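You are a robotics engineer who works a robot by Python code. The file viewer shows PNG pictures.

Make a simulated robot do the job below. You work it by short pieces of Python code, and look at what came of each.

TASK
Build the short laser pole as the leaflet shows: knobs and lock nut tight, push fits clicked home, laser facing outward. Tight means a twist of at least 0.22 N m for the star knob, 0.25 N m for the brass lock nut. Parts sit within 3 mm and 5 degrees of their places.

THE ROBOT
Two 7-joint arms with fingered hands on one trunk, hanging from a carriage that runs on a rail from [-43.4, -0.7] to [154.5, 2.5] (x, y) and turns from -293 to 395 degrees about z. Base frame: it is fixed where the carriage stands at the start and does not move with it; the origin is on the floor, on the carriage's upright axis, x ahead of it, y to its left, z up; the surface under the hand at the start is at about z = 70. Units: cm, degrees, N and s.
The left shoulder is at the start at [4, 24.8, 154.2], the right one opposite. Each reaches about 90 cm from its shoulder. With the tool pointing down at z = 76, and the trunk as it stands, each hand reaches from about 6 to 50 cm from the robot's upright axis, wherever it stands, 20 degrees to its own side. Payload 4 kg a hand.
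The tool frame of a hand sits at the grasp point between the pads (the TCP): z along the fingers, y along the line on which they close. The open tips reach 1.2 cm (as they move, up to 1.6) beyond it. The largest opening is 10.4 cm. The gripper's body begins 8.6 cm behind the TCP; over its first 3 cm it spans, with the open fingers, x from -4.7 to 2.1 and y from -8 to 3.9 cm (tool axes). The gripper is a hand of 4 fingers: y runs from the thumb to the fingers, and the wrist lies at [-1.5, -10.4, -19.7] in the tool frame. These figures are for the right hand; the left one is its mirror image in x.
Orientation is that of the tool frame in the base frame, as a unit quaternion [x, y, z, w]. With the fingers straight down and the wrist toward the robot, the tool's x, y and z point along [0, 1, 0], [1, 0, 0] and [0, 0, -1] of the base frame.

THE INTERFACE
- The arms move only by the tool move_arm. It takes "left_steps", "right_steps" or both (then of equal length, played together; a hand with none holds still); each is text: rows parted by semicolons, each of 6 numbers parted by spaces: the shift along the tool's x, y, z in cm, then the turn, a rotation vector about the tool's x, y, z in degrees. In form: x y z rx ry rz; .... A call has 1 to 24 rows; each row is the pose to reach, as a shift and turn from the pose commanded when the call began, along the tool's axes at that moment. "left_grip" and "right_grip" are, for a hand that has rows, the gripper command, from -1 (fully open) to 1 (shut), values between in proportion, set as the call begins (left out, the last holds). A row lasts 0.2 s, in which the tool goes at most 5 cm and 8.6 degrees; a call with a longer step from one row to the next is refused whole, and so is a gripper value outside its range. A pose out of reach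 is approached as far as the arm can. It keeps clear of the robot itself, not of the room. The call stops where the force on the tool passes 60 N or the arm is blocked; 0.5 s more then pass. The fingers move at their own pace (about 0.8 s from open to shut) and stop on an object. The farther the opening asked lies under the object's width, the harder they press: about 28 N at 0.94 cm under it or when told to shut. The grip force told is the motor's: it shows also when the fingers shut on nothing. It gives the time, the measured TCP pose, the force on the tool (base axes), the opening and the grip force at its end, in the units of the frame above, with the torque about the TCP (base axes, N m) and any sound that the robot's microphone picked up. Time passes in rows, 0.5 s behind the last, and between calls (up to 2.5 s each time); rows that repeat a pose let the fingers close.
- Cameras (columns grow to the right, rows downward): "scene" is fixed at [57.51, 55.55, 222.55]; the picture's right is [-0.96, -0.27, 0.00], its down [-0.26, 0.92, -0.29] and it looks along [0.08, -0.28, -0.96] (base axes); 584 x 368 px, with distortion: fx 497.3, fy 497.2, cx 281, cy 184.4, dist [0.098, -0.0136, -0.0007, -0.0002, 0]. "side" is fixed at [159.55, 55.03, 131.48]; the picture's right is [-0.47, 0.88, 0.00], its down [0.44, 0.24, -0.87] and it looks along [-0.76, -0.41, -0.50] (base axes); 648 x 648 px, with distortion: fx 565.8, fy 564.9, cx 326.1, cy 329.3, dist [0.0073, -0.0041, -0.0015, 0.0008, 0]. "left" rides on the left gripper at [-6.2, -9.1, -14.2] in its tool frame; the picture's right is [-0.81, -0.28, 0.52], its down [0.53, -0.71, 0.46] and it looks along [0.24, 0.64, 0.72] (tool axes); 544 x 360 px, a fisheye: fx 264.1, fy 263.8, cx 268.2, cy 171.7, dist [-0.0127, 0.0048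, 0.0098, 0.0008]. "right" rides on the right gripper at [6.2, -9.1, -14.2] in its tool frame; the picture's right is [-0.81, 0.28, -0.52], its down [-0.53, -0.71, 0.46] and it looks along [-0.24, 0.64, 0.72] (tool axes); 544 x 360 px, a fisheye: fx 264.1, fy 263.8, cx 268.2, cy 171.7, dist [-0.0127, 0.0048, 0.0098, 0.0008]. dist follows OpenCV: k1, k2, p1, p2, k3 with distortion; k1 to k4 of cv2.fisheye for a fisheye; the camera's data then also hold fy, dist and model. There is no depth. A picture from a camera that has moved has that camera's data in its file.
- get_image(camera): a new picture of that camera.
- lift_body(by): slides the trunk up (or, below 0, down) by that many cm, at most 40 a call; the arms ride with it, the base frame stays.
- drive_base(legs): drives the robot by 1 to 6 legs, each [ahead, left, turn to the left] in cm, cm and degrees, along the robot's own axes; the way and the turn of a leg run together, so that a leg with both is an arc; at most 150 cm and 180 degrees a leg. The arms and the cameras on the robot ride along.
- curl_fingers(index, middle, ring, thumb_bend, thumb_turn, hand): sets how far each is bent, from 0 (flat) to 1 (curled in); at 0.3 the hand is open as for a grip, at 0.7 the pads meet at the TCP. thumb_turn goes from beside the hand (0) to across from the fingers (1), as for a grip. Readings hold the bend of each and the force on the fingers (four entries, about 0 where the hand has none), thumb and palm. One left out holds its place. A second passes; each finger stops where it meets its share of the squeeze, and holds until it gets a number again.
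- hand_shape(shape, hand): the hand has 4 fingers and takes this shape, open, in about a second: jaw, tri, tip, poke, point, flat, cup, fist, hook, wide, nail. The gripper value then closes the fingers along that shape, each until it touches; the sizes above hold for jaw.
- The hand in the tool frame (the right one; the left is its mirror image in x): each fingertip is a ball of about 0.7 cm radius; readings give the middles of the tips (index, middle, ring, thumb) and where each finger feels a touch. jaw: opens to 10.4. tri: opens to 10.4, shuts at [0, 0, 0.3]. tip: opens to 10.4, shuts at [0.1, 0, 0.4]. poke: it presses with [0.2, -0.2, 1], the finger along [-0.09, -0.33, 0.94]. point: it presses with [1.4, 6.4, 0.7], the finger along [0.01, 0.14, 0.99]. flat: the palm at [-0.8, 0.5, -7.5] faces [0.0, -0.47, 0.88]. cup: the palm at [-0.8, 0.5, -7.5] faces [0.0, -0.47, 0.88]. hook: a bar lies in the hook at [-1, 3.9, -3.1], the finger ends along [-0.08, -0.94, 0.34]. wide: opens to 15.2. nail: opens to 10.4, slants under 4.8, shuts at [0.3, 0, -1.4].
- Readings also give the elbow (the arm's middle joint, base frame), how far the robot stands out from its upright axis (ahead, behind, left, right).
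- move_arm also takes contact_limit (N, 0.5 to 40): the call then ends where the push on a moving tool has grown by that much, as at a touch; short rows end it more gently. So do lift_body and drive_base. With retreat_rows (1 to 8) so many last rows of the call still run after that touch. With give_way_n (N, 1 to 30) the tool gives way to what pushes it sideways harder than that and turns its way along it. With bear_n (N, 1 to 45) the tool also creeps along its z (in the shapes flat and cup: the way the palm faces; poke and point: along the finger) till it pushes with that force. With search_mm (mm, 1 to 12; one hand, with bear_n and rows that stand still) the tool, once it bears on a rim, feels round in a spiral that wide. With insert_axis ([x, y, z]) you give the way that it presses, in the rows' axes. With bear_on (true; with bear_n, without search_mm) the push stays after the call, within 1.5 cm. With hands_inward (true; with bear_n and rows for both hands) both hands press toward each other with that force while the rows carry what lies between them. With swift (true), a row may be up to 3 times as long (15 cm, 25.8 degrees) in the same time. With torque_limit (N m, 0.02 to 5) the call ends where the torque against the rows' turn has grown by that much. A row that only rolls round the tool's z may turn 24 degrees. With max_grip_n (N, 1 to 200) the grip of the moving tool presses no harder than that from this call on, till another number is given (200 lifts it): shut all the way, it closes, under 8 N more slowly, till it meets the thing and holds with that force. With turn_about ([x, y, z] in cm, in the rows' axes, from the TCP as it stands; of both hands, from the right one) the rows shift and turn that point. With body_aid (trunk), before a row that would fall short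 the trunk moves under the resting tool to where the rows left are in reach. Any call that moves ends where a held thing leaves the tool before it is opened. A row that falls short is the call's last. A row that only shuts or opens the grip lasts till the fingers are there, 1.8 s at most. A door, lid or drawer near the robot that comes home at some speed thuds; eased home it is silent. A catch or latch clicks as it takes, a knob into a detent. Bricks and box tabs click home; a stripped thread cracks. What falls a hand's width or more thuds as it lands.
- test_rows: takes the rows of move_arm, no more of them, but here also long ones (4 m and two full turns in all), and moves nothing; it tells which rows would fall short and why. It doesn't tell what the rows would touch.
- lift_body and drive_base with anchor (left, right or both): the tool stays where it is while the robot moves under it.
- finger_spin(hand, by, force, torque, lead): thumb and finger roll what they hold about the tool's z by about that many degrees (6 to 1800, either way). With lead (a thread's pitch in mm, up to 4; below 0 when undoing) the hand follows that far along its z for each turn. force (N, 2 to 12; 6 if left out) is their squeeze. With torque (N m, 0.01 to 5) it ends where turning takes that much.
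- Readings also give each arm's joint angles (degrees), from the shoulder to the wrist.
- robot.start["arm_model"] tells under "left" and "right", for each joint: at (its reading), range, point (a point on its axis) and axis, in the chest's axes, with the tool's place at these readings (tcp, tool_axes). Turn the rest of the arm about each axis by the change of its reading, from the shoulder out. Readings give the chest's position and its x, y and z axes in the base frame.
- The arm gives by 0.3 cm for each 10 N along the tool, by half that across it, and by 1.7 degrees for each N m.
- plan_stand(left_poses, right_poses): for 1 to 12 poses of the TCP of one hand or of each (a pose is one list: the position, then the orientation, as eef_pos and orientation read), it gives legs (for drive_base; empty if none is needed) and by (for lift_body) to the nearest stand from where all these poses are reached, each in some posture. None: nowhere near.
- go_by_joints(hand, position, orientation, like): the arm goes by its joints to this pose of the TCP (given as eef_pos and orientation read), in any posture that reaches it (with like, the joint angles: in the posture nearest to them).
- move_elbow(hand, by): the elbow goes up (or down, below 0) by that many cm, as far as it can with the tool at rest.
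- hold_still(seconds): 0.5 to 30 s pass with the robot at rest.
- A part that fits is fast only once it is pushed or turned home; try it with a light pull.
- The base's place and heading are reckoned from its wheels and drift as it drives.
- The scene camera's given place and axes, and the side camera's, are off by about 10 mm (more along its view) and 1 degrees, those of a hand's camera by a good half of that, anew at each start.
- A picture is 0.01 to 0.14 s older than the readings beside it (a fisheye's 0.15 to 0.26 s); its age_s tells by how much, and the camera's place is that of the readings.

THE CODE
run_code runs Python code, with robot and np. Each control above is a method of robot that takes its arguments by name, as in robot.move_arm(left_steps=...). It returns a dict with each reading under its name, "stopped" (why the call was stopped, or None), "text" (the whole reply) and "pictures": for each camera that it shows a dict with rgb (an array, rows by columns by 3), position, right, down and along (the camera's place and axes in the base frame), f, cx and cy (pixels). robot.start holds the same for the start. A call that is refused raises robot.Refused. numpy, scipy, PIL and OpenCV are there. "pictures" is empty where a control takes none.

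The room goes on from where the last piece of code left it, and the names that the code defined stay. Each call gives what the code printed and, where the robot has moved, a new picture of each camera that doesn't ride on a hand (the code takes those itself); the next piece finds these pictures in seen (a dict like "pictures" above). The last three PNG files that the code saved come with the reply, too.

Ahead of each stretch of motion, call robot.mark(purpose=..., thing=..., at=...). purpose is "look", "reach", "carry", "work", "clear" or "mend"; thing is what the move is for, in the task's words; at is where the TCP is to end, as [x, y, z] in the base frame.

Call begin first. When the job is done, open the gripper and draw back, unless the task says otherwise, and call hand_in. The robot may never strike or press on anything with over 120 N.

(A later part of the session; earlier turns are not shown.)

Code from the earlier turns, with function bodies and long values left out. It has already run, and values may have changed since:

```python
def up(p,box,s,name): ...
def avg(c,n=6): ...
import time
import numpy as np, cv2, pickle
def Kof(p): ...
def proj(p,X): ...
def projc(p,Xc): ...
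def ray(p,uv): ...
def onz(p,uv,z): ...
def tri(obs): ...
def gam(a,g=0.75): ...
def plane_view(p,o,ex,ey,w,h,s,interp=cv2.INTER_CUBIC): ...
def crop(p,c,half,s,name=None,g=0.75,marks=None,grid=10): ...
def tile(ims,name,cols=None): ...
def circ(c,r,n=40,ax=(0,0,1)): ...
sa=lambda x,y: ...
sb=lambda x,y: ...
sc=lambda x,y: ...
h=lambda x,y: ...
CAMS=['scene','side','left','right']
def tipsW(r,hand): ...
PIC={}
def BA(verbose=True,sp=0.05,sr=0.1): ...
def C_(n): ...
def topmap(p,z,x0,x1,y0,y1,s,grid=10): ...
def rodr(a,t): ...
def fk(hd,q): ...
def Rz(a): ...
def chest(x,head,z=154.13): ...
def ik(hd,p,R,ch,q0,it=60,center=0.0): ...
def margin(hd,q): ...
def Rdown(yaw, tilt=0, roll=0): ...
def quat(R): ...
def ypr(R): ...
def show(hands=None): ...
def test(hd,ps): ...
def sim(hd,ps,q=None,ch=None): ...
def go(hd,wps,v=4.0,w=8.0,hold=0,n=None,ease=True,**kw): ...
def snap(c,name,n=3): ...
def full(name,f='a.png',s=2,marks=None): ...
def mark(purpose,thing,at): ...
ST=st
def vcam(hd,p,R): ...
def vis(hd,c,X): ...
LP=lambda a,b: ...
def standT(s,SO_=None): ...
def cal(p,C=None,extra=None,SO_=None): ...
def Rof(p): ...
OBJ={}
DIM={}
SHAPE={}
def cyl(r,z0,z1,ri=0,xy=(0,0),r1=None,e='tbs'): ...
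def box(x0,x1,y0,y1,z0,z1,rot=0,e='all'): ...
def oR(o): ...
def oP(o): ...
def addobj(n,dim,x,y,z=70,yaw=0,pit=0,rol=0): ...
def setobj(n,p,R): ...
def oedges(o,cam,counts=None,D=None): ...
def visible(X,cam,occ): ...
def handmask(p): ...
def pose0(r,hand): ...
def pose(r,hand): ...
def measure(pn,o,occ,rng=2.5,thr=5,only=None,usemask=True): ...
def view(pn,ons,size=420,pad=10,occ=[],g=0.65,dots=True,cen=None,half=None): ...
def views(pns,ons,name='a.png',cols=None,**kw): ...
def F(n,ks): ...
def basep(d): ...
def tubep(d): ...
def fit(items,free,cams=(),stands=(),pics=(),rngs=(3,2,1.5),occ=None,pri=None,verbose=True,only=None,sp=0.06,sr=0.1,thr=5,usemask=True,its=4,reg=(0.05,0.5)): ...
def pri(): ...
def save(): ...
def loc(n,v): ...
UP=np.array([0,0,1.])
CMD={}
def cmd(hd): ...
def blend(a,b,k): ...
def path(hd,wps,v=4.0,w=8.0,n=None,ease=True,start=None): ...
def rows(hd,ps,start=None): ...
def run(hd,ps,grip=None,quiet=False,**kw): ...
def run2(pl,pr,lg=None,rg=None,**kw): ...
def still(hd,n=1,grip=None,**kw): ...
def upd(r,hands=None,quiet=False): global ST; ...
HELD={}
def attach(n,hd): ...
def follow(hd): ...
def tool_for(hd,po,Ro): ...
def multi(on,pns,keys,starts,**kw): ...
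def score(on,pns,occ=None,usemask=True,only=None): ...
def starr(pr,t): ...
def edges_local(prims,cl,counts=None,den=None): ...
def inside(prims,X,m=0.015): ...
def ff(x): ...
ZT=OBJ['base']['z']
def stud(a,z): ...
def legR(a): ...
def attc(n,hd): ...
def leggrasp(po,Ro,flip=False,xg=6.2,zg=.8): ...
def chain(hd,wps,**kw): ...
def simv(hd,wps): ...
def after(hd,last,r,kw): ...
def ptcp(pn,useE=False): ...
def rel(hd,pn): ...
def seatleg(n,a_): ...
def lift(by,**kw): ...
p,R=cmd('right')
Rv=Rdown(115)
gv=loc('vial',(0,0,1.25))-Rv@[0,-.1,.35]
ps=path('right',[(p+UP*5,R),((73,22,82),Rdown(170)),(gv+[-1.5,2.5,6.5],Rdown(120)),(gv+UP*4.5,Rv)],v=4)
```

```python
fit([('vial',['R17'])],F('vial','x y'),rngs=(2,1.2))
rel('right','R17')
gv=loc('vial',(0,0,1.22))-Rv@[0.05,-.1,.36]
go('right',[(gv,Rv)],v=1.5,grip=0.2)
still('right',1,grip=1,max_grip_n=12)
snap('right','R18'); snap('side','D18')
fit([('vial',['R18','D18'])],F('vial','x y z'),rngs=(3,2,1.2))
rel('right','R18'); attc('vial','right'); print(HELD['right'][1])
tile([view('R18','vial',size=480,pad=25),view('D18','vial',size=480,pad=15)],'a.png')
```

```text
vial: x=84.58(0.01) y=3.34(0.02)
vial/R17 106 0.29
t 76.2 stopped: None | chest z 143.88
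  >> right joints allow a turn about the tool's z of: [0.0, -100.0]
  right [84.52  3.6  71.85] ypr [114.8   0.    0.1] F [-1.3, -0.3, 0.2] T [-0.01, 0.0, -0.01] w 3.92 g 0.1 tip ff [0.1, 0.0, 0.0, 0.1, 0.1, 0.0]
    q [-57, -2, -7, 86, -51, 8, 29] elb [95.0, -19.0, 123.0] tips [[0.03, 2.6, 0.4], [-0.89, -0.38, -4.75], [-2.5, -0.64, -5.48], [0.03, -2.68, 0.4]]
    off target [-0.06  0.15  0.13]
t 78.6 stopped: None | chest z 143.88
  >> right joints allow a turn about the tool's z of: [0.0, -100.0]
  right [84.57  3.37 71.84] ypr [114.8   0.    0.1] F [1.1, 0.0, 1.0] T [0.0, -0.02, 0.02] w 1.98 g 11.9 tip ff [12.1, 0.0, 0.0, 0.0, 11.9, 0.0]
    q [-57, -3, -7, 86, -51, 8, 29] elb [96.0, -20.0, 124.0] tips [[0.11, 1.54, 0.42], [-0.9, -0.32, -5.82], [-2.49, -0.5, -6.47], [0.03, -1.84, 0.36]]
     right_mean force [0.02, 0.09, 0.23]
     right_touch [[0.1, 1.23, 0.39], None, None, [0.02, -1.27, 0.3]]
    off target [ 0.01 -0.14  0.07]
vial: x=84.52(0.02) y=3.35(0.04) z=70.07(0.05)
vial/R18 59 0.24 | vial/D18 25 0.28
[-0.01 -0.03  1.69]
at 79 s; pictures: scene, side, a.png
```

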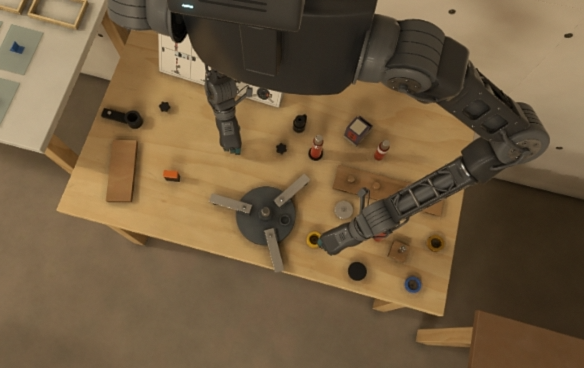

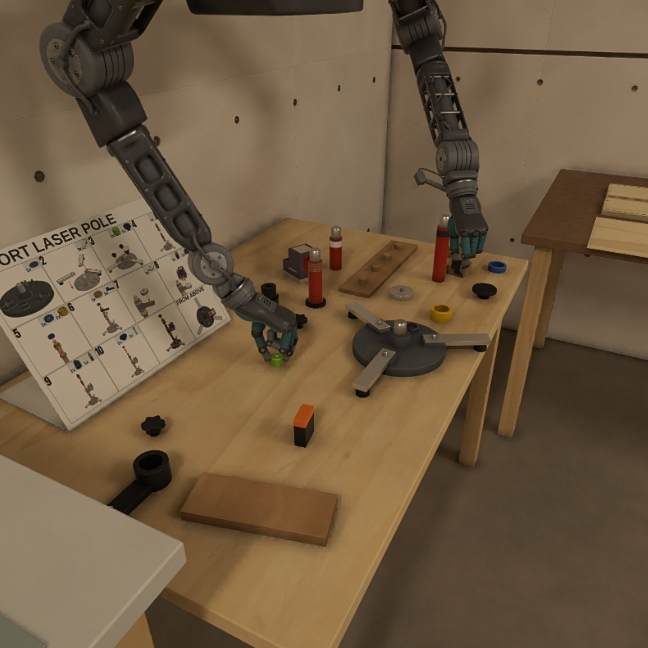

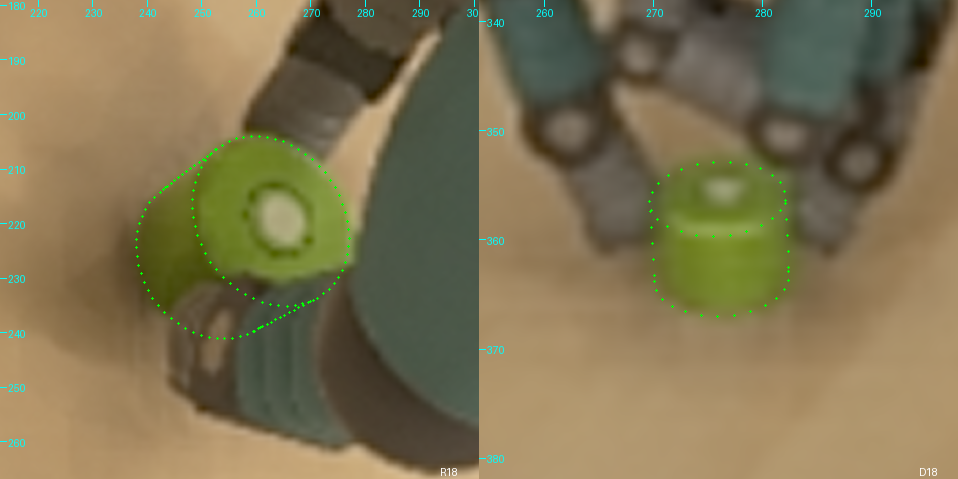

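```python
def seat(z): return loc('base',(-DIM['base']['vx'],0,z))
def toolat(hd,po,Rt):
    n,t,Q=HELD[hd]; return np.array(po)-Rt@t,Rt
hv,Rh=toolat('right',seat(2.15+.8),Rdown(92)); p,R=cmd('right')
ps=path('right',[(p+UP*4,R),((70,11,79.5),Rdown(103)),(hv+[.3,-1.5,2.2],Rh),(hv,Rh)],v=3.5)
test('right',ps)
mark('carry','green vial',hv); run('right',ps); follow('right')
snap('right','R19'); snap('left','L19'); snap('side','D19'); snap('scene','S19'); PIC['L19']['E']=PIC['L16']['E'].copy()
SHAPE['seat']=lambda d:[cyl(d['r'],0,d['h'],ri=d['ri'],e='tbsi')]; DIM['seat']=dict(r=1.68,ri=1.27,h=.5); addobj('seat','seat',*seat(1.68))
fit([('base',['R19','L19']),('leg2',['R19','L19']),('leg3',['R19','L19']),('vial',['R19','L19','D19'])],F('vial','x y z pit rol'),pics=['R19','L19'],occ={'base':['leg1','leg2','leg3','vial'],'leg2':['base'],'leg3':['base']},rngs=(3,2,1.2),its=3)
fit([('seat',['R19','L19','R14','L6','R6','R1'])],F('seat','x y')+F('@seat','r ri h'),occ={'seat':['vial']},rngs=(2,1.2))
print(oP(OBJ['vial'])-oP(OBJ['seat']),oP(OBJ['seat'])-seat(1.68))
tile([view(n,['vial','seat'],size=480,occ=['vial']) for n in('R19','L19','D19')],'a.png')
```

```text
test: every row is in reach
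right fingertips at the last pose, as now bent (base frame): [[62.6, 23.9, 74.6], [63.7, 22.1, 80.8], [65.3, 21.9, 81.5], [62.8, 20.6, 74.7]]
t 83.9 stopped: None | chest z 143.91
  >> right joints allow a turn about the tool's z of: [10.0, -50.0]
  right [62.86 22.7  74.77] ypr [91.9 -0.1 -0.2] F [0.5, 0.7, 0.3] T [0.0, 0.01, 0.0] w 1.7 g 12.2 tip ff [11.3, 0.0, 0.0, 0.0, 11.3, 0.0]
    q [-15, -3, -56, 70, 123, 53, -96] elb [92.0, -1.0, 112.0] tips [[0.07, 1.75, 0.31], [-0.94, -0.25, -5.89], [-2.48, -0.4, -6.54], [-0.09, -1.65, 0.29]]
     right_touch [[0.02, 1.22, 0.54], None, None, [-0.12, -1.19, 0.24]]
    off target [ 0.18  0.4  -0.01]
vial: x=62.80(0.03) y=22.65(0.04) z=73.13(0.04) pit=1.87(1.45) rol=-2.59(1.71)
R19 [-0.03  0.08  0.04  0.2   0.1  -0.33] L19 [-0.07 -0.03  0.02  0.01  0.11  0.02] base/R19 524 0.58 | base/L19 335 0.45 | leg2/R19 157 0.39 | leg2/L19 158 0.40 | leg3/R19 115 0.42 | leg3/L19 242 0.30 | vial/R19 58 0.41 | vial/L19 45 0.37 | vial/D19 23 0.11
seat: x=62.77(0.01) y=22.30(0.01)
@seat: r=1.66(0.01) ri=1.26(0.01) h=0.58(0.02)
seat/R19 94 0.33 | seat/L19 99 0.39 | seat/R14 101 0.30 | seat/L6 112 0.20 | seat/R6 39 0.29 | seat/R1 51 0.31
[0.02 0.35 1.31] [0.09 0.02 0.  ]
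at 84 s; pictures: scene, side, a.png
```

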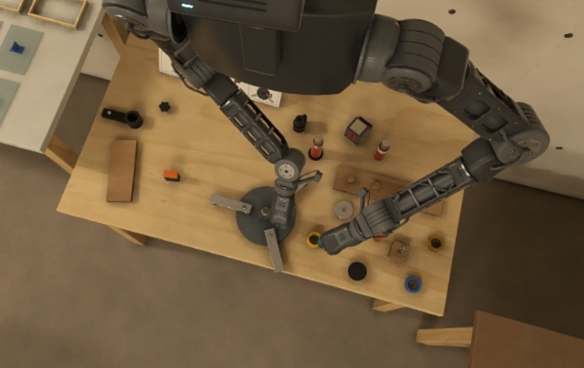

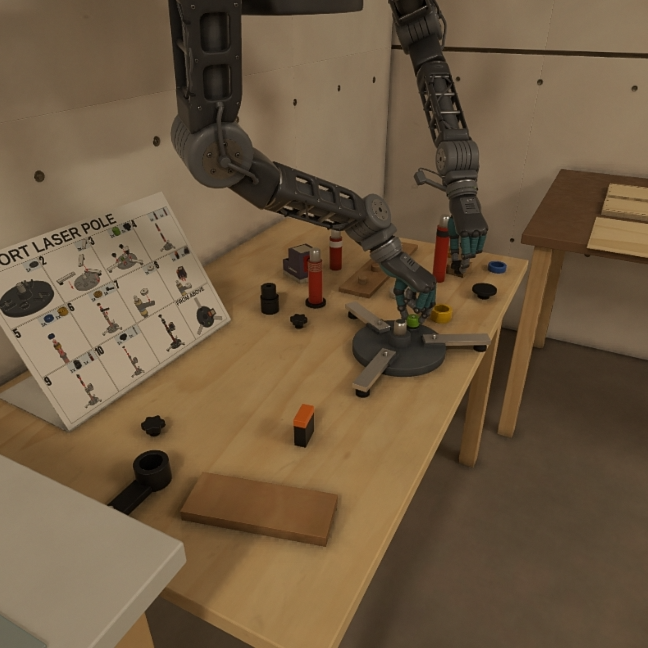

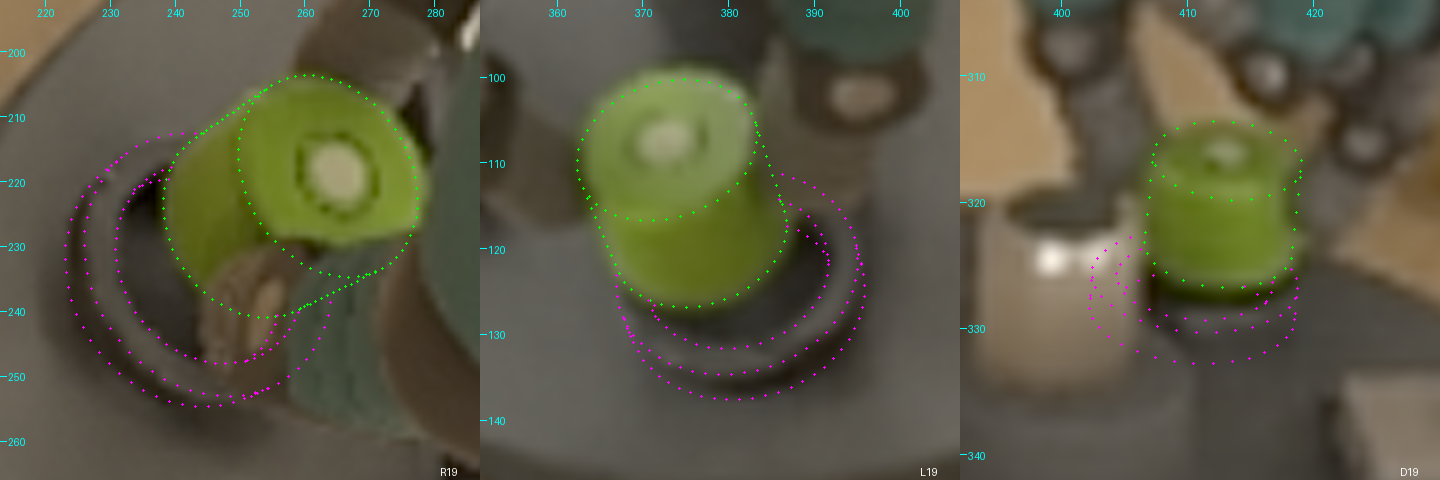

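```python
rel('right','R19'); p,R=cmd('right'); d=oP(OBJ['seat'])-oP(OBJ['vial'])
a=(p+[d[0],d[1],-.35],R); b=(p+d-UP*.15,R)
ps=path('right',[a],n=2,ease=False)+[a]+path('right',[b],n=5,ease=False,start=a)
mark('carry','green vial',b[0]); attc('vial','right'); run('right',ps,contact_limit=5)
snap('right','R20'); snap('left','L20'); snap('side','D20'); PIC['L20']['E']=PIC['L19']['E'].copy()
follow('right'); OBJ['vial'].update(pit=0,rol=0); DIM['vial']['h']=1.72
fit([('seat',['R20']),('vial',['R20','L20','D20'])],F('vial','x y z'),pics=['R20'],occ={'seat':['vial'],'vial':['seat']},rngs=(3,2,1.2),its=3)
print(oP(OBJ['vial'])-oP(OBJ['seat']))
tile([view(n,['vial','seat'],size=480,occ=['vial','seat']) for n in('R20','L20','D20')],'a.png')
```

```text
t 86.3 stopped: stopped in row 8 (right hand): the force on the tool changed by as much as was asked; the commanded pose now lies on the row's line, as far along as the tool got | chest z 143.96
  >> right joints allow a turn about the tool's z of: [10.0, -50.0] | heard: snap | stopped in row 8 (right hand): the force on the tool changed by as much as was asked; the commanded pose now lies on the row's line, as far along as the tool got
  right [62.75 22.15 73.64] ypr [92.1 -0.1 -0.3] F [0.3, 2.8, -0.4] T [0.04, 0.04, 0.01] w 1.7 g 12.4 tip ff [13.4, 0.0, 0.0, 0.0, 10.5, 0.0]
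    q [-10, -1, -63, 66, 127, 56, -90] elb [93.0, 2.0, 112.0] tips [[0.07, 1.75, 0.31], [-0.94, -0.25, -5.89], [-2.48, -0.4, -6.54], [-0.09, -1.65, 0.29]]
     right_touch [[0.02, 1.26, 0.38], None, None, [-0.09, -1.14, 0.34]]
    off target [-0.06 -0.18  0.32]
vial: x=62.70(0.03) y=22.28(0.04) z=71.93(0.05)
R20 [-0.03  0.03  0.01  0.03  0.03  0.02] seat/R20 56 0.31 | vial/R20 41 0.35 | vial/L20 28 0.67 | vial/D20 12 0.58
[-0.07 -0.01  0.11]
at 86 s; pictures: scene, side, a.png
```

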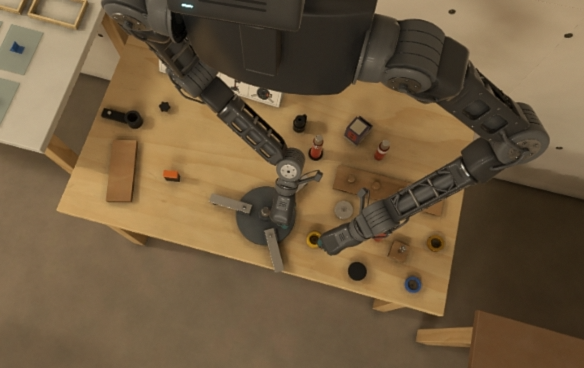

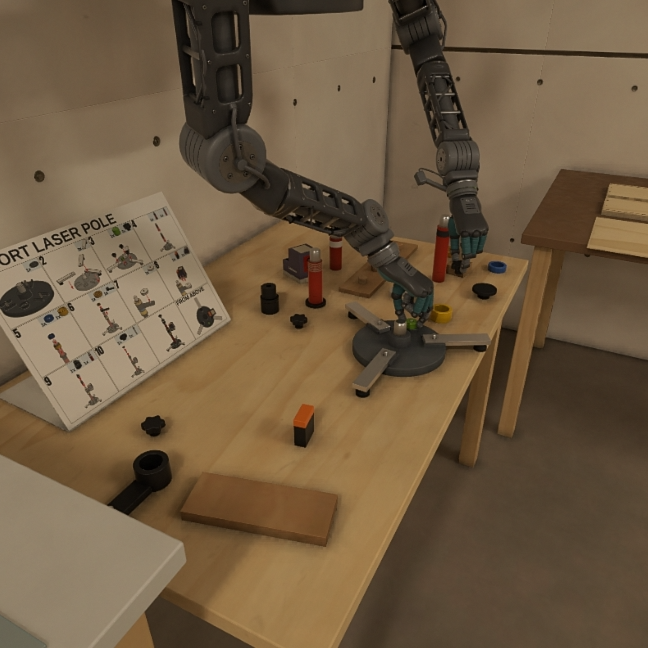

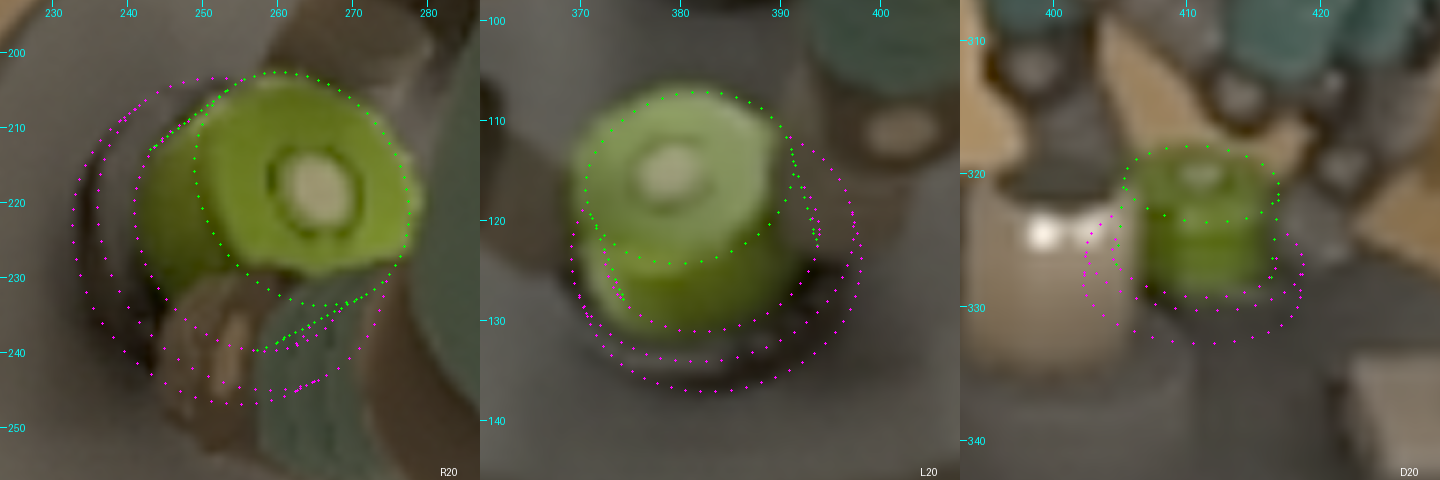

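```python
p,R=cmd('right'); p=p+[0,.08,0]
mark('work','green vial',p)
run('right',[(p-UP*.2,R),(p-UP*.35,R),(p-UP*.35,R),(p-UP*.35,R)])
run('right',[(p,R),(p+UP*.2,R),(p+UP*.2,R),(p+UP*.2,R)])
```

```text
t 87.2 stopped: None | chest z 143.88
  >> right joints allow a turn about the tool's z of: [10.0, -50.0]
  right [62.75 22.19 73.61] ypr [92.1 -0.1 -0.3] F [2.3, 1.5, 5.2] T [0.0, -0.03, -0.03] w 1.71 g 12.2 tip ff [13.1, 0.0, 0.0, 0.1, 11.8, 0.0]
    q [-10, -2, -63, 66, 126, 56, -90] elb [93.0, 1.0, 112.0] tips [[0.07, 1.75, 0.31], [-0.94, -0.25, -5.89], [-2.48, -0.4, -6.54], [-0.09, -1.65, 0.29]]
     right_mean force [2.4, 1.06, 4.67]
     right_touch [[0.05, 1.37, 0.34], None, None, [-0.15, -1.16, 0.36]]
    off target [ 0.   -0.04  0.32]
t 88.1 stopped: None | chest z 143.86
  >> right joints allow a turn about the tool's z of: [10.0, -50.0]
  right [62.8  22.25 73.67] ypr [91.9 -0.1 -0.2] F [-0.3, 2.5, -3.3] T [0.05, -0.01, 0.0] w 1.7 g 12.5 tip ff [13.0, 0.0, 0.0, 0.1, 10.1, 0.1]
    q [-10, -1, -63, 67, 127, 56, -90] elb [93.0, 2.0, 112.0] tips [[0.07, 1.75, 0.31], [-0.94, -0.25, -5.89], [-2.48, -0.4, -6.54], [-0.09, -1.65, 0.29]]
     right_mean force [0.19, 2.7, -3.81]
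     right_touch [[-0.05, 1.28, 0.47], None, None, [-0.1, -1.23, 0.36]]
    off target [ 0.05  0.02 -0.17]
at 88 s; pictures: scene, side
```

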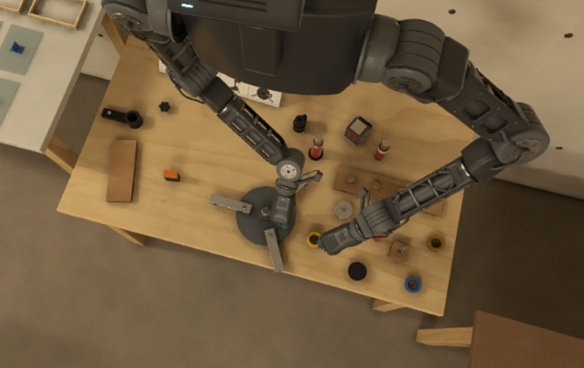

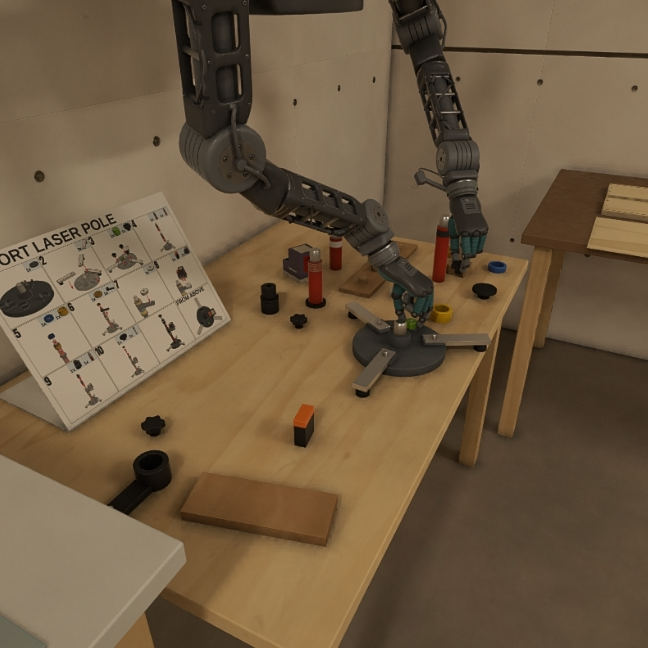

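```python
DIM['base'].update(vr=1.66,vi=1.26,vz=2.26,vx=6.2)
OBJ['vial'].update(x=OBJ['seat']['x'],y=OBJ['seat']['y'],z=ZT+1.72)
HP=['R0','L0','R1','R2','R3','L1','R6','L6','R10','R12','R14','R16','L16','R17','R19']
FP=['S0','D0']
stat=['base','yellow','disc','head','tubeA','tubeB','tubeC','batt','plank','rack','knob2','knob3','brk','clamp','blue']
items=[(n,[p for p in HP+FP if not(p=='S0' and n in('blue','head'))]+(['S17'] if n in('blue','head') else [])) for n in stat]
items+=[('leg3',['R10','R14','R16','L16','R17','R19','S17','D17']),('leg1',['R14','R16','L16','R17','S17','D17']),('leg2',['R17','R19','S17','D17','L16'])]
free=[]
for n in stat: free+=F(n,'x y z'+(' yaw' if n in('base','batt','plank','rack','knob2','knob3','brk') else ''))
for n in('leg1','leg2','leg3'): free+=F(n,'x y z yaw pit')
free+=F('@base','R h hr hz sr sz vx px pz')+F('@leg','a b w t fh')+F('@yellow','r h ri')+F('@disc','r h')+F('@plank','a b h')+F('@rack','a b h')+F('@brk','r h ri L w z1')+F('@batt','a b z1 h')
def pri():
    zt=OBJ['base']['z']; return np.array([(OBJ[n]['z']-zt)/.01 for n in stat[1:]])
t0=time.time()
fit(items,free,cams=CAMS,stands=[0],pics=HP,occ={'base':['leg1','leg2','leg3'],'leg1':['base'],'leg2':['base'],'leg3':['base'],'clamp':['tubeB'],'knob2':['tubeB']},pri=pri,rngs=(2,1.5,1.2),its=2,sp=.05,sr=.08)
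print(time.time()-t0)
for n,a in(('leg1',0),('leg2',120),('leg3',240)): print(n,oP(OBJ[n])-stud(a,DIM['base']['h']))
ZT=OBJ['base']['z']; save()
```

```text
base: x=68.98(0.02) y=22.20(0.02) z=70.16(0.04) yaw=-0.76(0.05)
yellow: x=52.57(0.02) y=25.44(0.03) z=70.15(0.04)
disc: x=46.24(0.02) y=13.72(0.03) z=70.15(0.04)
head: x=37.99(0.03) y=31.02(0.04) z=70.16(0.04)
tubeA: x=34.04(0.03) y=18.75(0.04) z=70.16(0.04)
tubeB: x=59.43(0.03) y=-2.04(0.02) z=70.17(0.04)
tubeC: x=39.62(0.04) y=-7.09(0.04) z=70.16(0.04)
batt: x=100.48(0.03) y=18.74(0.03) z=70.16(0.04) yaw=100.97(0.21)
plank: x=116.27(0.03) y=20.95(0.04) z=70.15(0.04) yaw=15.57(0.09)
rack: x=34.33(0.05) y=3.51(0.04) z=70.15(0.04) yaw=1.04(0.07)
knob2: x=70.37(0.03) y=-0.04(0.02) z=70.16(0.04) yaw=50.80(0.54)
knob3: x=110.87(0.04) y=-3.17(0.04) z=70.16(0.04) yaw=12.22(1.61)
brk: x=118.65(0.04) y=3.97(0.04) z=70.16(0.04) yaw=0.61(0.21)
clamp: x=67.06(0.03) y=-9.51(0.02) z=70.16(0.04)
blue: x=21.17(0.05) y=30.06(0.05) z=70.16(0.04)
leg1: x=75.81(0.03) y=22.04(0.02) z=71.87(0.04) yaw=-0.71(0.13) pit=0.12(0.17)
leg2: x=65.68(0.03) y=28.17(0.03) z=71.86(0.05) yaw=120.98(0.17) pit=0.09(0.20)
leg3: x=65.58(0.02) y=16.39(0.03) z=71.87(0.04) yaw=-121.20(0.08) pit=0.20(0.11)
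@base: R=9.19(0.01) h=1.63(0.01) hr=2.14(0.01) hz=3.88(0.02) sr=1.23(0.00) sz=6.58(0.01) vx=6.22(0.01) px=6.81(0.01) pz=3.59(0.02)
@leg: a=1.99(0.02) b=11.04(0.02) w=2.82(0.01) t=0.95(0.01) fh=1.72(0.02)
@yellow: r=2.27(0.01) h=2.34(0.01) ri=1.62(0.01)
@disc: r=2.81(0.01) h=1.16(0.02)
@plank: a=7.49(0.02) b=19.94(0.03) h=1.59(0.02)
@rack: a=34.21(0.09) b=7.99(0.02) h=1.05(0.01)
@brk: r=2.44(0.01) h=3.44(0.02) ri=1.57(0.02) L=10.62(0.04) w=2.71(0.03) z1=1.28(0.02)
@batt: a=1.81(0.01) b=4.14(0.02) z1=3.87(0.02) h=4.98(0.02)
scene [ 1.31  0.43  1.2  -0.3   0.53 -0.65] [0.27 0.39 0.1  0.14 0.1  0.05]
side [-0.65  0.39  0.35 -0.65  0.12  0.07] [0.09 0.07 0.07 0.03 0.04 0.03]
left [ 0.04  0.13 -0.6  -0.02  0.22  0.7 ] [0.04 0.03 0.04 0.05 0.05 0.05]
right [ 0.5   0.04 -0.95  0.19  0.37  0.46] [0.03 0.03 0.03 0.03 0.04 0.04]
stand 0 [-0.06 -0.01  0.05] [0.05 0.05 0.06]
R0 [-0.   -0.01 -0.06 -0.12  0.02 -0.01] L0 [ 0.    0.   -0.    0.04 -0.02  0.01] R1 [ 0.02 -0.02  0.01 -0.12 -0.    0.1 ] R2 [-0.03 -0.02  0.01 -0.01  0.03  0.08] R3 [ 0.05  0.05 -0.07  0.13 -0.   -0.03] L1 [ 0.05  0.11  0.01  0.08 -0.02  0.11] R6 [-0.01  0.01 -0.05  0.12 -0.01  0.06] L6 [-0.02 -0.06  0.06 -0.02  0.04 -0.03] R10 [ 0.03 -0.04 -0.02 -0.   -0.14 -0.26] R12 [-0.1   0.02  0.09 -0.06  0.12 -0.01] R14 [ 0.11 -0.    0.02 -0.1  -0.09 -0.05] R16 [-0.02 -0.06  0.02 -0.07 -0.01  0.12] L16 [-0.03 -0.04 -0.06 -0.08 -0.02 -0.06] R17 [-0.03 -0.06  0.04 -0.13  0.05 -0.  ] R19 [-0.    0.11  0.    0.1  -0.02  0.03] 
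{'D0': 0.16, 'D17': 0.17, 'L0': 0.21, 'L1': 0.24, 'L16': 0.22, 'L6': 0.24, 'R0': 0.22, 'R1': 0.24, 'R10': 0.31, 'R12': 0.19, 'R14': 0.22, 'R16': 0.27, 'R17': 0.27, 'R19': 0.34, 'R2': 0.22, 'R3': 0.29, 'R6': 0.32, 'S0': 0.26, 'S17': 0.21}
49.77512073516846
leg1 [ 0.02 -0.07  0.09]
leg2 [0.02 0.03 0.07]
leg3 [0.07 0.03 0.08]
at 88 s; pictures: none, as the robot has not moved
```

```python
OBJ['seat'].update(x=seat(0)[0],y=seat(0)[1],z=ZT+1.65); OBJ['vial'].update(x=seat(0)[0],y=seat(0)[1],z=ZT+1.7)
follow('left'); fit([('knob1',['L16','D17'])],F('knob1','x y z yaw pit rol'),rngs=(2.5,1.5)); 
rel('left','L16'); attc('knob1','left'); print(HELD['left'][1],HELD['left'][2][:,2])
tile([view('L16','knob1',size=400,pad=15),view('D17','knob1',size=400,pad=8)],'a.png')
Rk2=Rdown(140.8); k2=loc('knob2',(0,0,1.68))-Rk2@[.05,-.08,.38]
p,R=cmd('right')
pr_=[(p,R)]+path('right',[(p+UP*4.5,R),((67,11,80),Rdown(115)),(k2+UP*4.5,Rk2)],v=3.8)
sim('right',pr_); test('right',pr_)
hv,Rh=toolat('left',stud(120,3.6+.7),Rdown(32))
pl_=[cmd('left')]*4+path('left',[(hv+[-3,0,3],Rdown(33)),(hv,Rh)],v=3.2)
sim('left',pl_); test('left',pl_); print(len(pl_),len(pr_))
```

```text
knob1: x=48.10(0.08) y=26.84(0.06) z=79.52(0.06) yaw=69.29(1.40) pit=-1.36(1.60) rol=-0.35(1.78)
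knob1/L16 40 0.24 | knob1/D17 21 0.29
[ 0.07 -0.08  2.  ] [-0.01 -0.02 -1.  ]
sim err 0.00 margin 21 elbow ymin -5 [ -19.   28.  -82.   91.  124.   40. -113.] [109.  -3. 115.]
test: every row is in reach
right fingertips at the last pose, as now bent (base frame): [[69.0, 1.0, 76.4], [71.1, 0.5, 82.7], [72.3, 1.6, 83.4], [71.7, -1.1, 76.5]]
sim err 0.00 margin 40 elbow ymin 3 [  2.  32. -63.  90.  21. -26.  -4.] [ 32.   6. 115.]
test: every row is in reach
left fingertips at the last pose, as now bent (base frame): [[67.5, 29.2, 76.1], [65.2, 28.7, 82.4], [64.1, 30.1, 83.1], [63.9, 27.1, 76.2]]
11 10
at 88 s; pictures: scene, side, a.png
```

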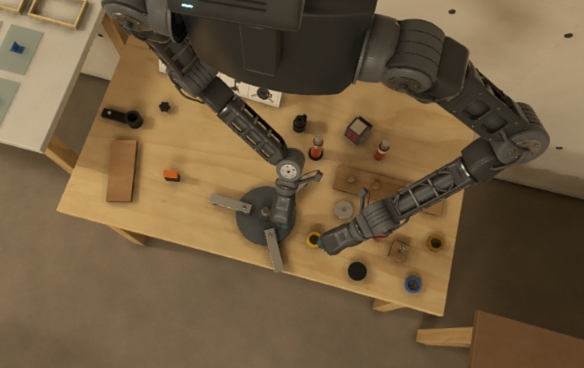

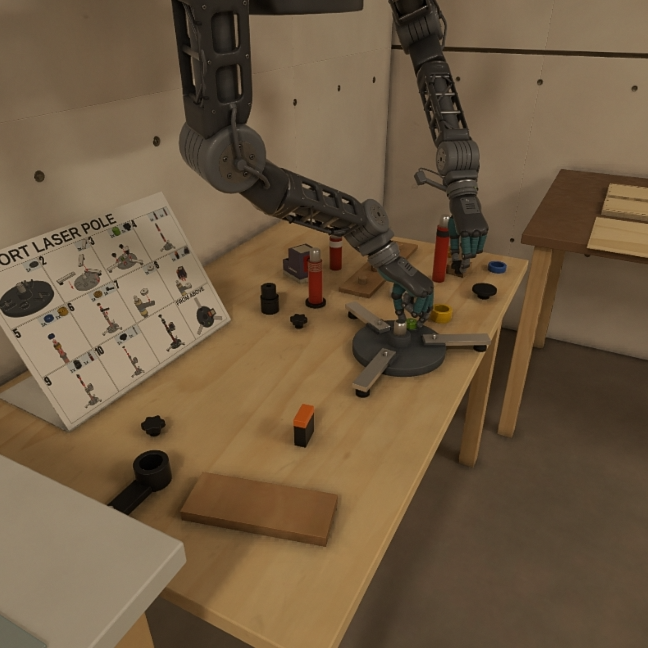

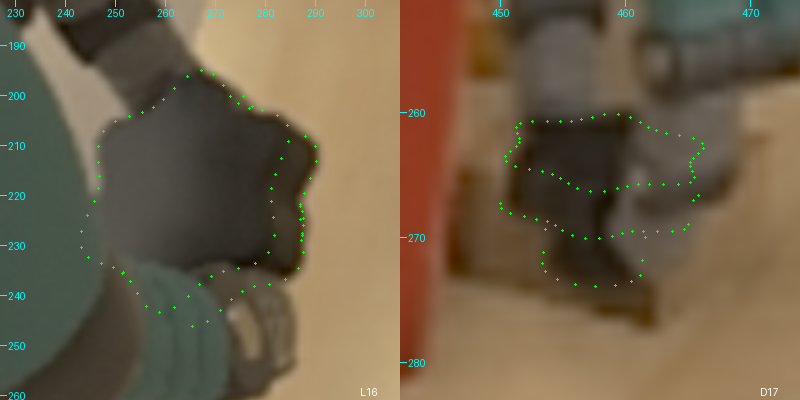

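```python
mark('clear','green vial',pr_[3][0]); run('right',pr_[:1],grip=-0.02,quiet=True)
mark('carry','star knob',hv)
run2(pl_[1:],pr_[1:]); follow('left')
snap('right','R21'); snap('left','L21'); snap('side','D21'); snap('scene','S21')
OCC={'base':['leg1','leg2','leg3','vial','knob1'],'leg1':['base'],'leg2':['base','knob1'],'leg3':['base']}
def locate(pn,obs,**kw): fit([(n,[pn]) for n in obs],[],pics=[pn],occ=OCC,rngs=(3,2,1.2),its=3,**kw)
locate('L21',['base','leg1','leg2','leg3'])
fit([('knob1',['L21','D21','S21'])],F('knob1','x y z yaw pit rol'),rngs=(2.5,1.5))
print('knob - stud',oP(OBJ['knob1'])-stud(120,3.6))
tile([view('L21',['knob1','base'],size=640,occ=['knob1','leg1','leg2','leg3']),view('D21',['knob1','leg2'],size=640,occ=['knob1'])],'a.png')
```

```text
t 92.8 stopped: None | chest z 143.86
  >> left joints allow a turn about the tool's z of: [220.0, -50.0] | right joints allow a turn about the tool's z of: [100.0, -40.0]
  left [65.55 28.16 76.47] ypr [32.   0.3 -0.2] F [0.5, 1.1, -0.8] T [-0.02, -0.04, -0.04] w 2.76 g 7.7 tip ff [7.0, 0.0, 0.0, 0.0, 7.0, 0.1]
    q [1, 32, -62, 90, 21, -26, -6] elb [32.0, 6.0, 115.0] tips [[0.04, 1.98, 0.25], [0.78, -0.22, -5.89], [2.51, -0.4, -6.61], [0.1, -2.18, 0.37]]
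     left_touch [[0.05, 1.46, 0.38], None, None, [0.11, -1.62, 0.31]]
  right [70.33  0.   76.9 ] ypr [140.9   0.    0.1] F [0.3, -0.1, -1.6] T [0.0, 0.01, 0.02] w 5.3 g 0.0 tip ff [0.0, 0.1, 0.0, 0.0, 0.1, 0.0]
    q [-19, 28, -82, 92, 124, 40, -113] elb [109.0, -3.0, 115.0] tips [[-0.02, 3.3, 0.43], [-0.91, -0.31, -4.74], [-2.57, -0.67, -5.57], [-0.02, -3.5, 0.29]]

L21 [-0.15  0.04  0.16  0.03 -0.1   0.18] base/L21 769 0.57 | leg1/L21 245 0.27 | leg2/L21 194 0.26 | leg3/L21 155 0.18
knob1: x=65.38(0.10) y=28.35(0.06) z=74.51(0.06) yaw=62.27(1.49) pit=-2.50(2.14) rol=-0.04(2.01)
knob1/L21 34 0.25 | knob1/D21 21 0.30
knob - stud [-0.28  0.21  0.74]
at 93 s; pictures: scene, side, a.png
```

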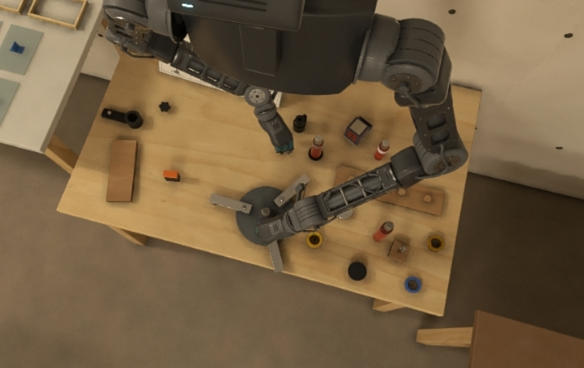

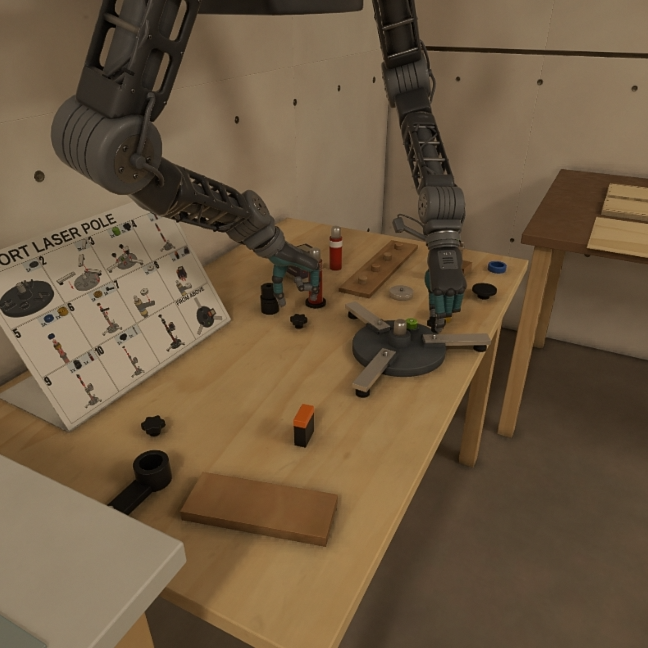

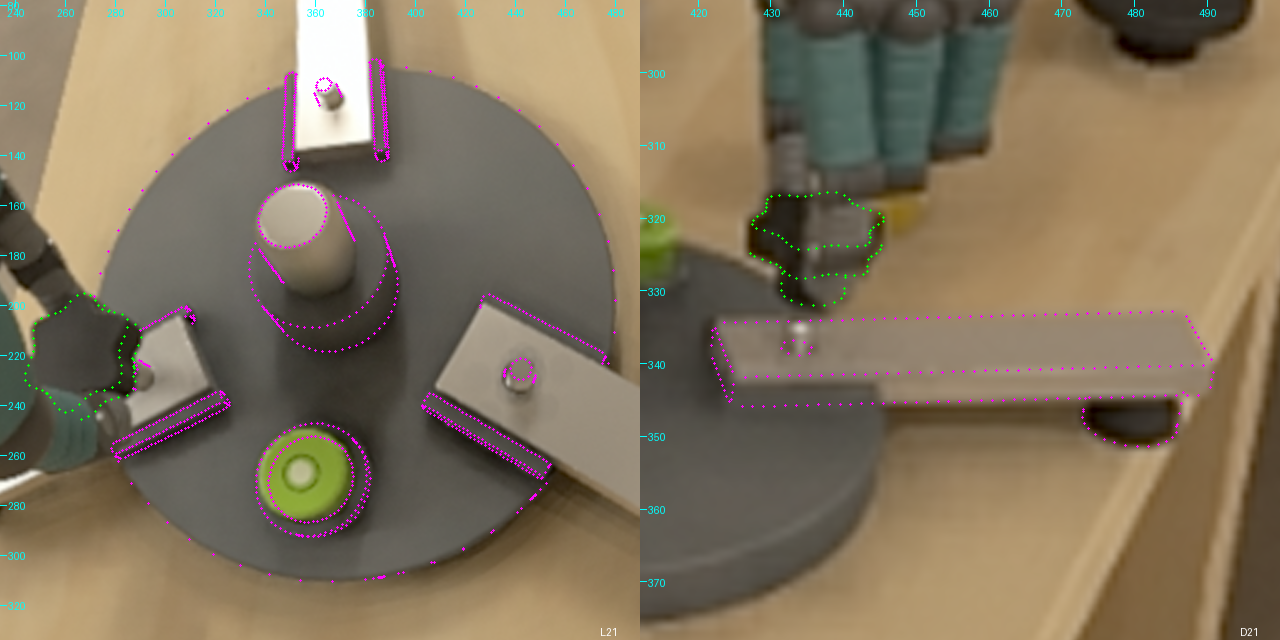

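```python
b0=dict(OBJ['base'])
fit([('base',['D21','S21','R21'])],F('base','x y yaw'),pics=['R21'],occ=OCC,rngs=(2,1.2)); OBJ['base'].update(b0)
fit([('base',['D17','S17'])],F('base','x y yaw'),occ=OCC,rngs=(2,1.2)); OBJ['base'].update(b0)
itl=[(n,['L0','L1','L6','L16']+(['L21'] if n in('base','knob2','batt','tubeB','plank') else [])) for n in stat]+[(n,['L21']) for n in('leg1','leg2','leg3','vial')]
OCC.update(clamp=['tubeB'],vial=['base'])
fit(itl,[],cams=['left'],pics=['L0','L1','L6','L16','L21'],occ=OCC,rngs=(2.5,1.5,1.2),its=3,sp=.05,sr=.08)
print(ptcp('L21')[0],ptcp('L21',True)[0])
fit([('knob1',['L21','D21'])],F('knob1','x y z yaw pit rol'),rngs=(2.5,1.5))
print('knob - stud',oP(OBJ['knob1'])-stud(120,3.6)); p,R=ptcp('L21',True); print(R.T@(loc('knob1',(0,0,1.7))-p))
tile([view('L21',['knob1','base','vial'],size=700,occ=['knob1','leg1','leg2','leg3','vial'],half=75,cen=stud(120,3)*.6+.4*loc('base',(0,0,3))),view('D21',['knob1','base'],size=700,occ=['knob1','leg2'],half=25,cen=stud(120,4))],'a.png')
```

```text
base: x=69.00(0.02) y=22.19(0.02) yaw=-0.28(0.25)
R21 [-0.04  0.03  0.03  0.07  0.04  0.05] base/D21 365 0.28 | base/S21 244 0.45 | base/R21 14 0.34
base: x=69.00(0.02) y=22.19(0.02) yaw=-0.32(0.20)
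base/D17 380 0.27 | base/S17 338 0.40

left [ 0.01  0.14 -0.63 -0.01  0.21  0.65] [0.02 0.02 0.02 0.04 0.04 0.04]
L0 [ 0.03 -0.01 -0.03  0.06  0.01 -0.01] L1 [ 0.07  0.09 -0.02  0.08  0.01  0.09] L6 [-0.   -0.06  0.03 -0.03  0.05 -0.06] L16 [-0.01 -0.04 -0.09 -0.08 -0.   -0.08] L21 [-0.12  0.04  0.12  0.04 -0.08  0.13] 
{'L0': 0.22, 'L1': 0.24, 'L16': 0.26, 'L21': 0.38, 'L6': 0.23}
[65.54 28.1  76.59] [65.41 28.16 76.72]
knob1: x=65.46(0.09) y=28.37(0.05) z=74.50(0.05) yaw=62.07(1.41) pit=-4.21(2.01) rol=-1.73(1.89)
knob1/L21 34 0.21 | knob1/D21 24 0.26
knob - stud [-0.2   0.23  0.74]
[0.13 0.01 0.52]
at 93 s; pictures: a.png
```

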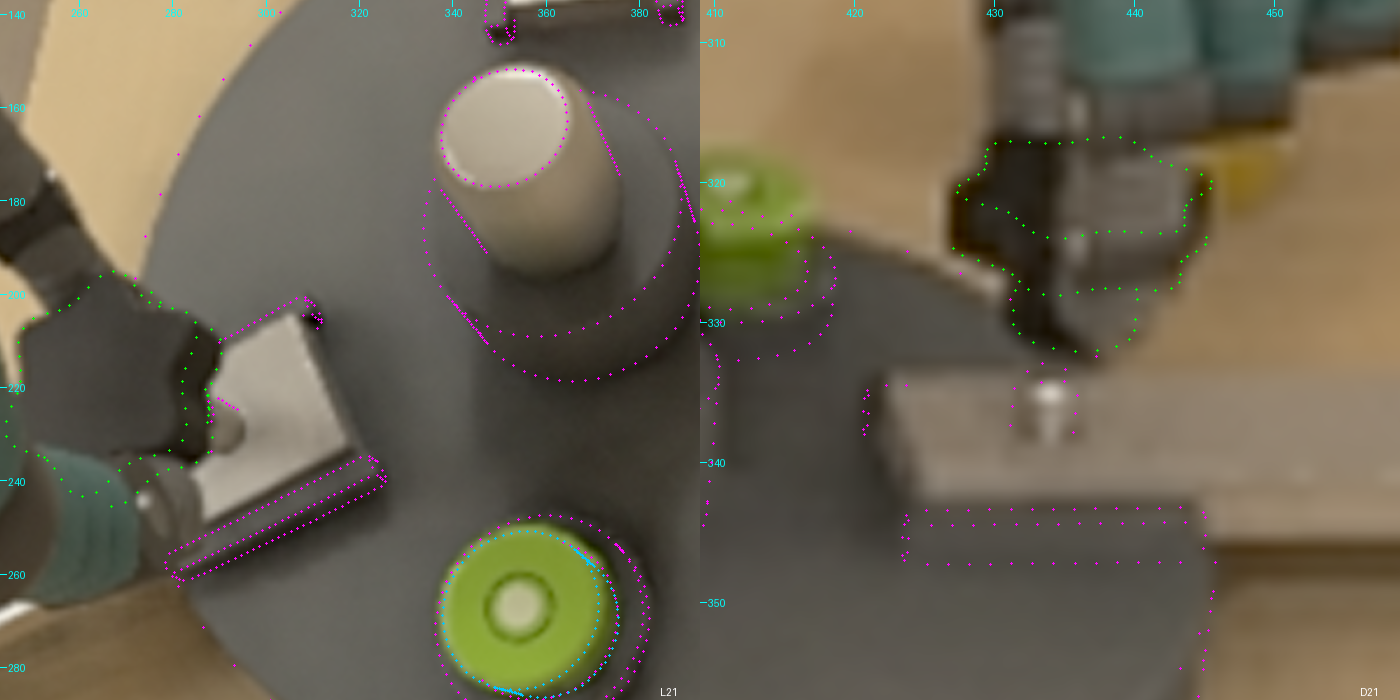

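```python
rel('left','L21'); p,R=cmd('left'); d=np.array([.28,-.19,0])
a=(p+d-UP*.3,R); b=(p+d-UP*1.75,R)
ps=path('left',[a],n=2,ease=False)+[a]+path('left',[b],n=7,ease=False,start=a)
mark('carry','star knob',b[0]); run('left',ps,contact_limit=3)
snap('left','L22'); snap('side','D22')
print('went down',ptcp('L21')[0]-ptcp('L22')[0])
OBJ['knob1'].update(pit=0,rol=0,x=stud(120,0)[0],y=stud(120,0)[1],z=OBJ['knob1']['z']-(ptcp('L21')[0]-ptcp('L22')[0])[2])
locate('L22',['base','leg1','leg2','leg3'])
fit([('knob1',['L22','D22'])],F('knob1','x y z yaw'),rngs=(2.5,1.5))
print('knob - stud',oP(OBJ['knob1'])-stud(120,3.6))
tile([view('L22',['knob1'],size=500,half=45),view('D22',['knob1'],size=500,half=20)],'a.png')
```

```text
t 94.7 stopped: stopped in row 7 (left hand): the force on the tool changed by as much as was asked; the commanded pose now lies on the row's line, as far along as the tool got | chest z 143.86
  >> left joints allow a turn about the tool's z of: [210.0, -50.0] | stopped in row 7 (left hand): the force on the tool changed by as much as was asked; the commanded pose now lies on the row's line, as far along as the tool got
  left [66.05 27.88 75.79] ypr [32.   0.3 -0.2] F [0.0, -0.4, 1.0] T [-0.02, -0.01, -0.01] w 2.75 g 7.7 tip ff [7.2, 0.0, 0.0, 0.0, 7.6, 0.0]
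    q [1, 30, -62, 88, 20, -25, -6] elb [33.0, 6.0, 114.0] tips [[0.0, 1.87, 0.42], [0.78, -0.22, -5.89], [2.51, -0.4, -6.61], [0.1, -2.18, 0.37]]
     left_touch [[0.06, 1.47, 0.41], None, None, [0.06, -1.73, 0.31]]
    off target [ 0.36 -0.09  0.82]
went down [-0.5   0.13  0.85]

L22 [ 0.02 -0.02  0.07  0.03  0.01  0.03] base/L22 759 0.50 | leg1/L22 230 0.20 | leg2/L22 204 0.20 | leg3/L22 151 0.16
knob1: x=65.90(0.04) y=28.01(0.04) z=73.75(0.06) yaw=61.54(1.46)
knob1/L22 37 0.33 | knob1/D22 14 0.14
knob - stud [ 0.24 -0.13 -0.01]
at 95 s; pictures: scene, side, a.png
```

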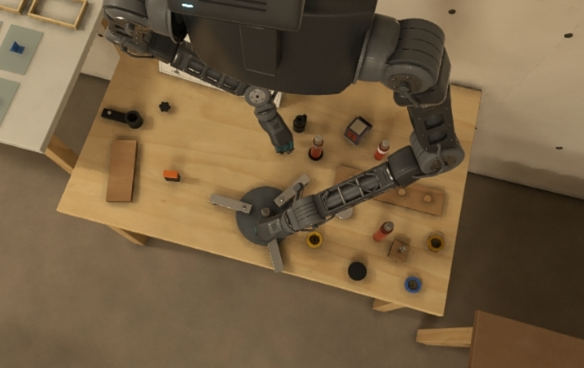

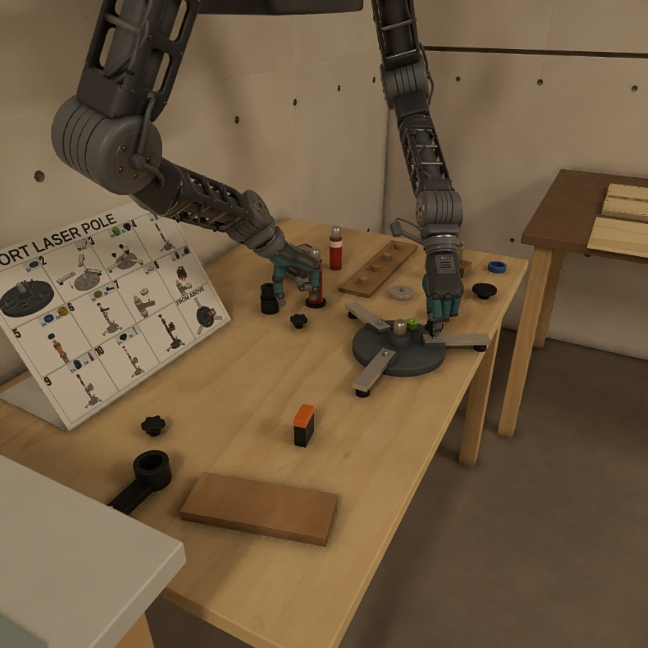

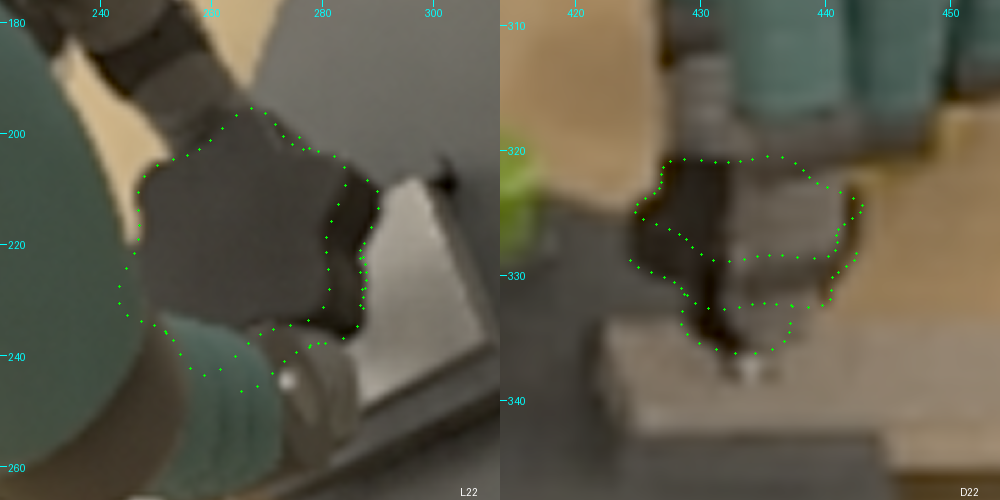

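```python
p,R=cmd('left'); d=np.array([-.24,.13,0])
ps=[(p+d*.7+UP*.15,R),(p+d+UP*.15,R),(p+d+UP*.1,R)]+[(p+d-UP*z,R) for z in(.05,.2,.35,.5,.65,.8,.95)]
run('left',ps,contact_limit=3)
snap('left','L23'); snap('side','D23')
dd=ptcp('L23')[0]-ptcp('L22')[0]; print('moved',dd)
setobj('knob1',oP(OBJ['knob1'])+dd,oR(OBJ['knob1']))
locate('L23',['base','leg1','leg2','leg3'])
fit([('knob1',['L23','D23'])],F('knob1','x y z yaw'),rngs=(2.5,1.5))
print('knob - stud',oP(OBJ['knob1'])-stud(120,3.6))
tile([view('L23',['knob1'],size=500,half=45),view('D23',['knob1'],size=500,half=20)],'a.png')
```

```text
t 96.8 stopped: stopped in row 8 (left hand): the force on the tool changed by as much as was asked; the commanded pose now lies on the row's line, as far along as the tool got | chest z 143.86
  >> left joints allow a turn about the tool's z of: [210.0, -50.0] | stopped in row 8 (left hand): the force on the tool changed by as much as was asked; the commanded pose now lies on the row's line, as far along as the tool got
  left [65.84 28.07 75.34] ypr [32.   0.3 -0.2] F [0.8, 0.4, -0.7] T [0.05, 0.02, 0.0] w 2.75 g 8.6 tip ff [7.2, 0.0, 0.0, 0.0, 7.1, 0.1]
    q [1, 30, -62, 87, 21, -24, -6] elb [33.0, 6.0, 114.0] tips [[0.05, 1.98, 0.41], [0.78, -0.22, -5.89], [2.51, -0.4, -6.61], [0.1, -2.18, 0.37]]
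     left_touch [[0.03, 1.52, 0.4], None, None, [0.15, -1.64, 0.32]]
    off target [0.03 0.06 0.5 ]
moved [-0.23  0.1  -0.38]

L23 [ 0.02 -0.01 -0.02  0.04 -0.    0.03] base/L23 784 0.52 | leg1/L23 234 0.16 | leg2/L23 207 0.22 | leg3/L23 150 0.16
knob1: x=65.68(0.03) y=28.11(0.04) z=73.29(0.05) yaw=61.39(1.42)
knob1/L23 40 0.46 | knob1/D23 17 0.18
knob - stud [ 0.03 -0.03 -0.47]
at 97 s; pictures: scene, side, a.png
```

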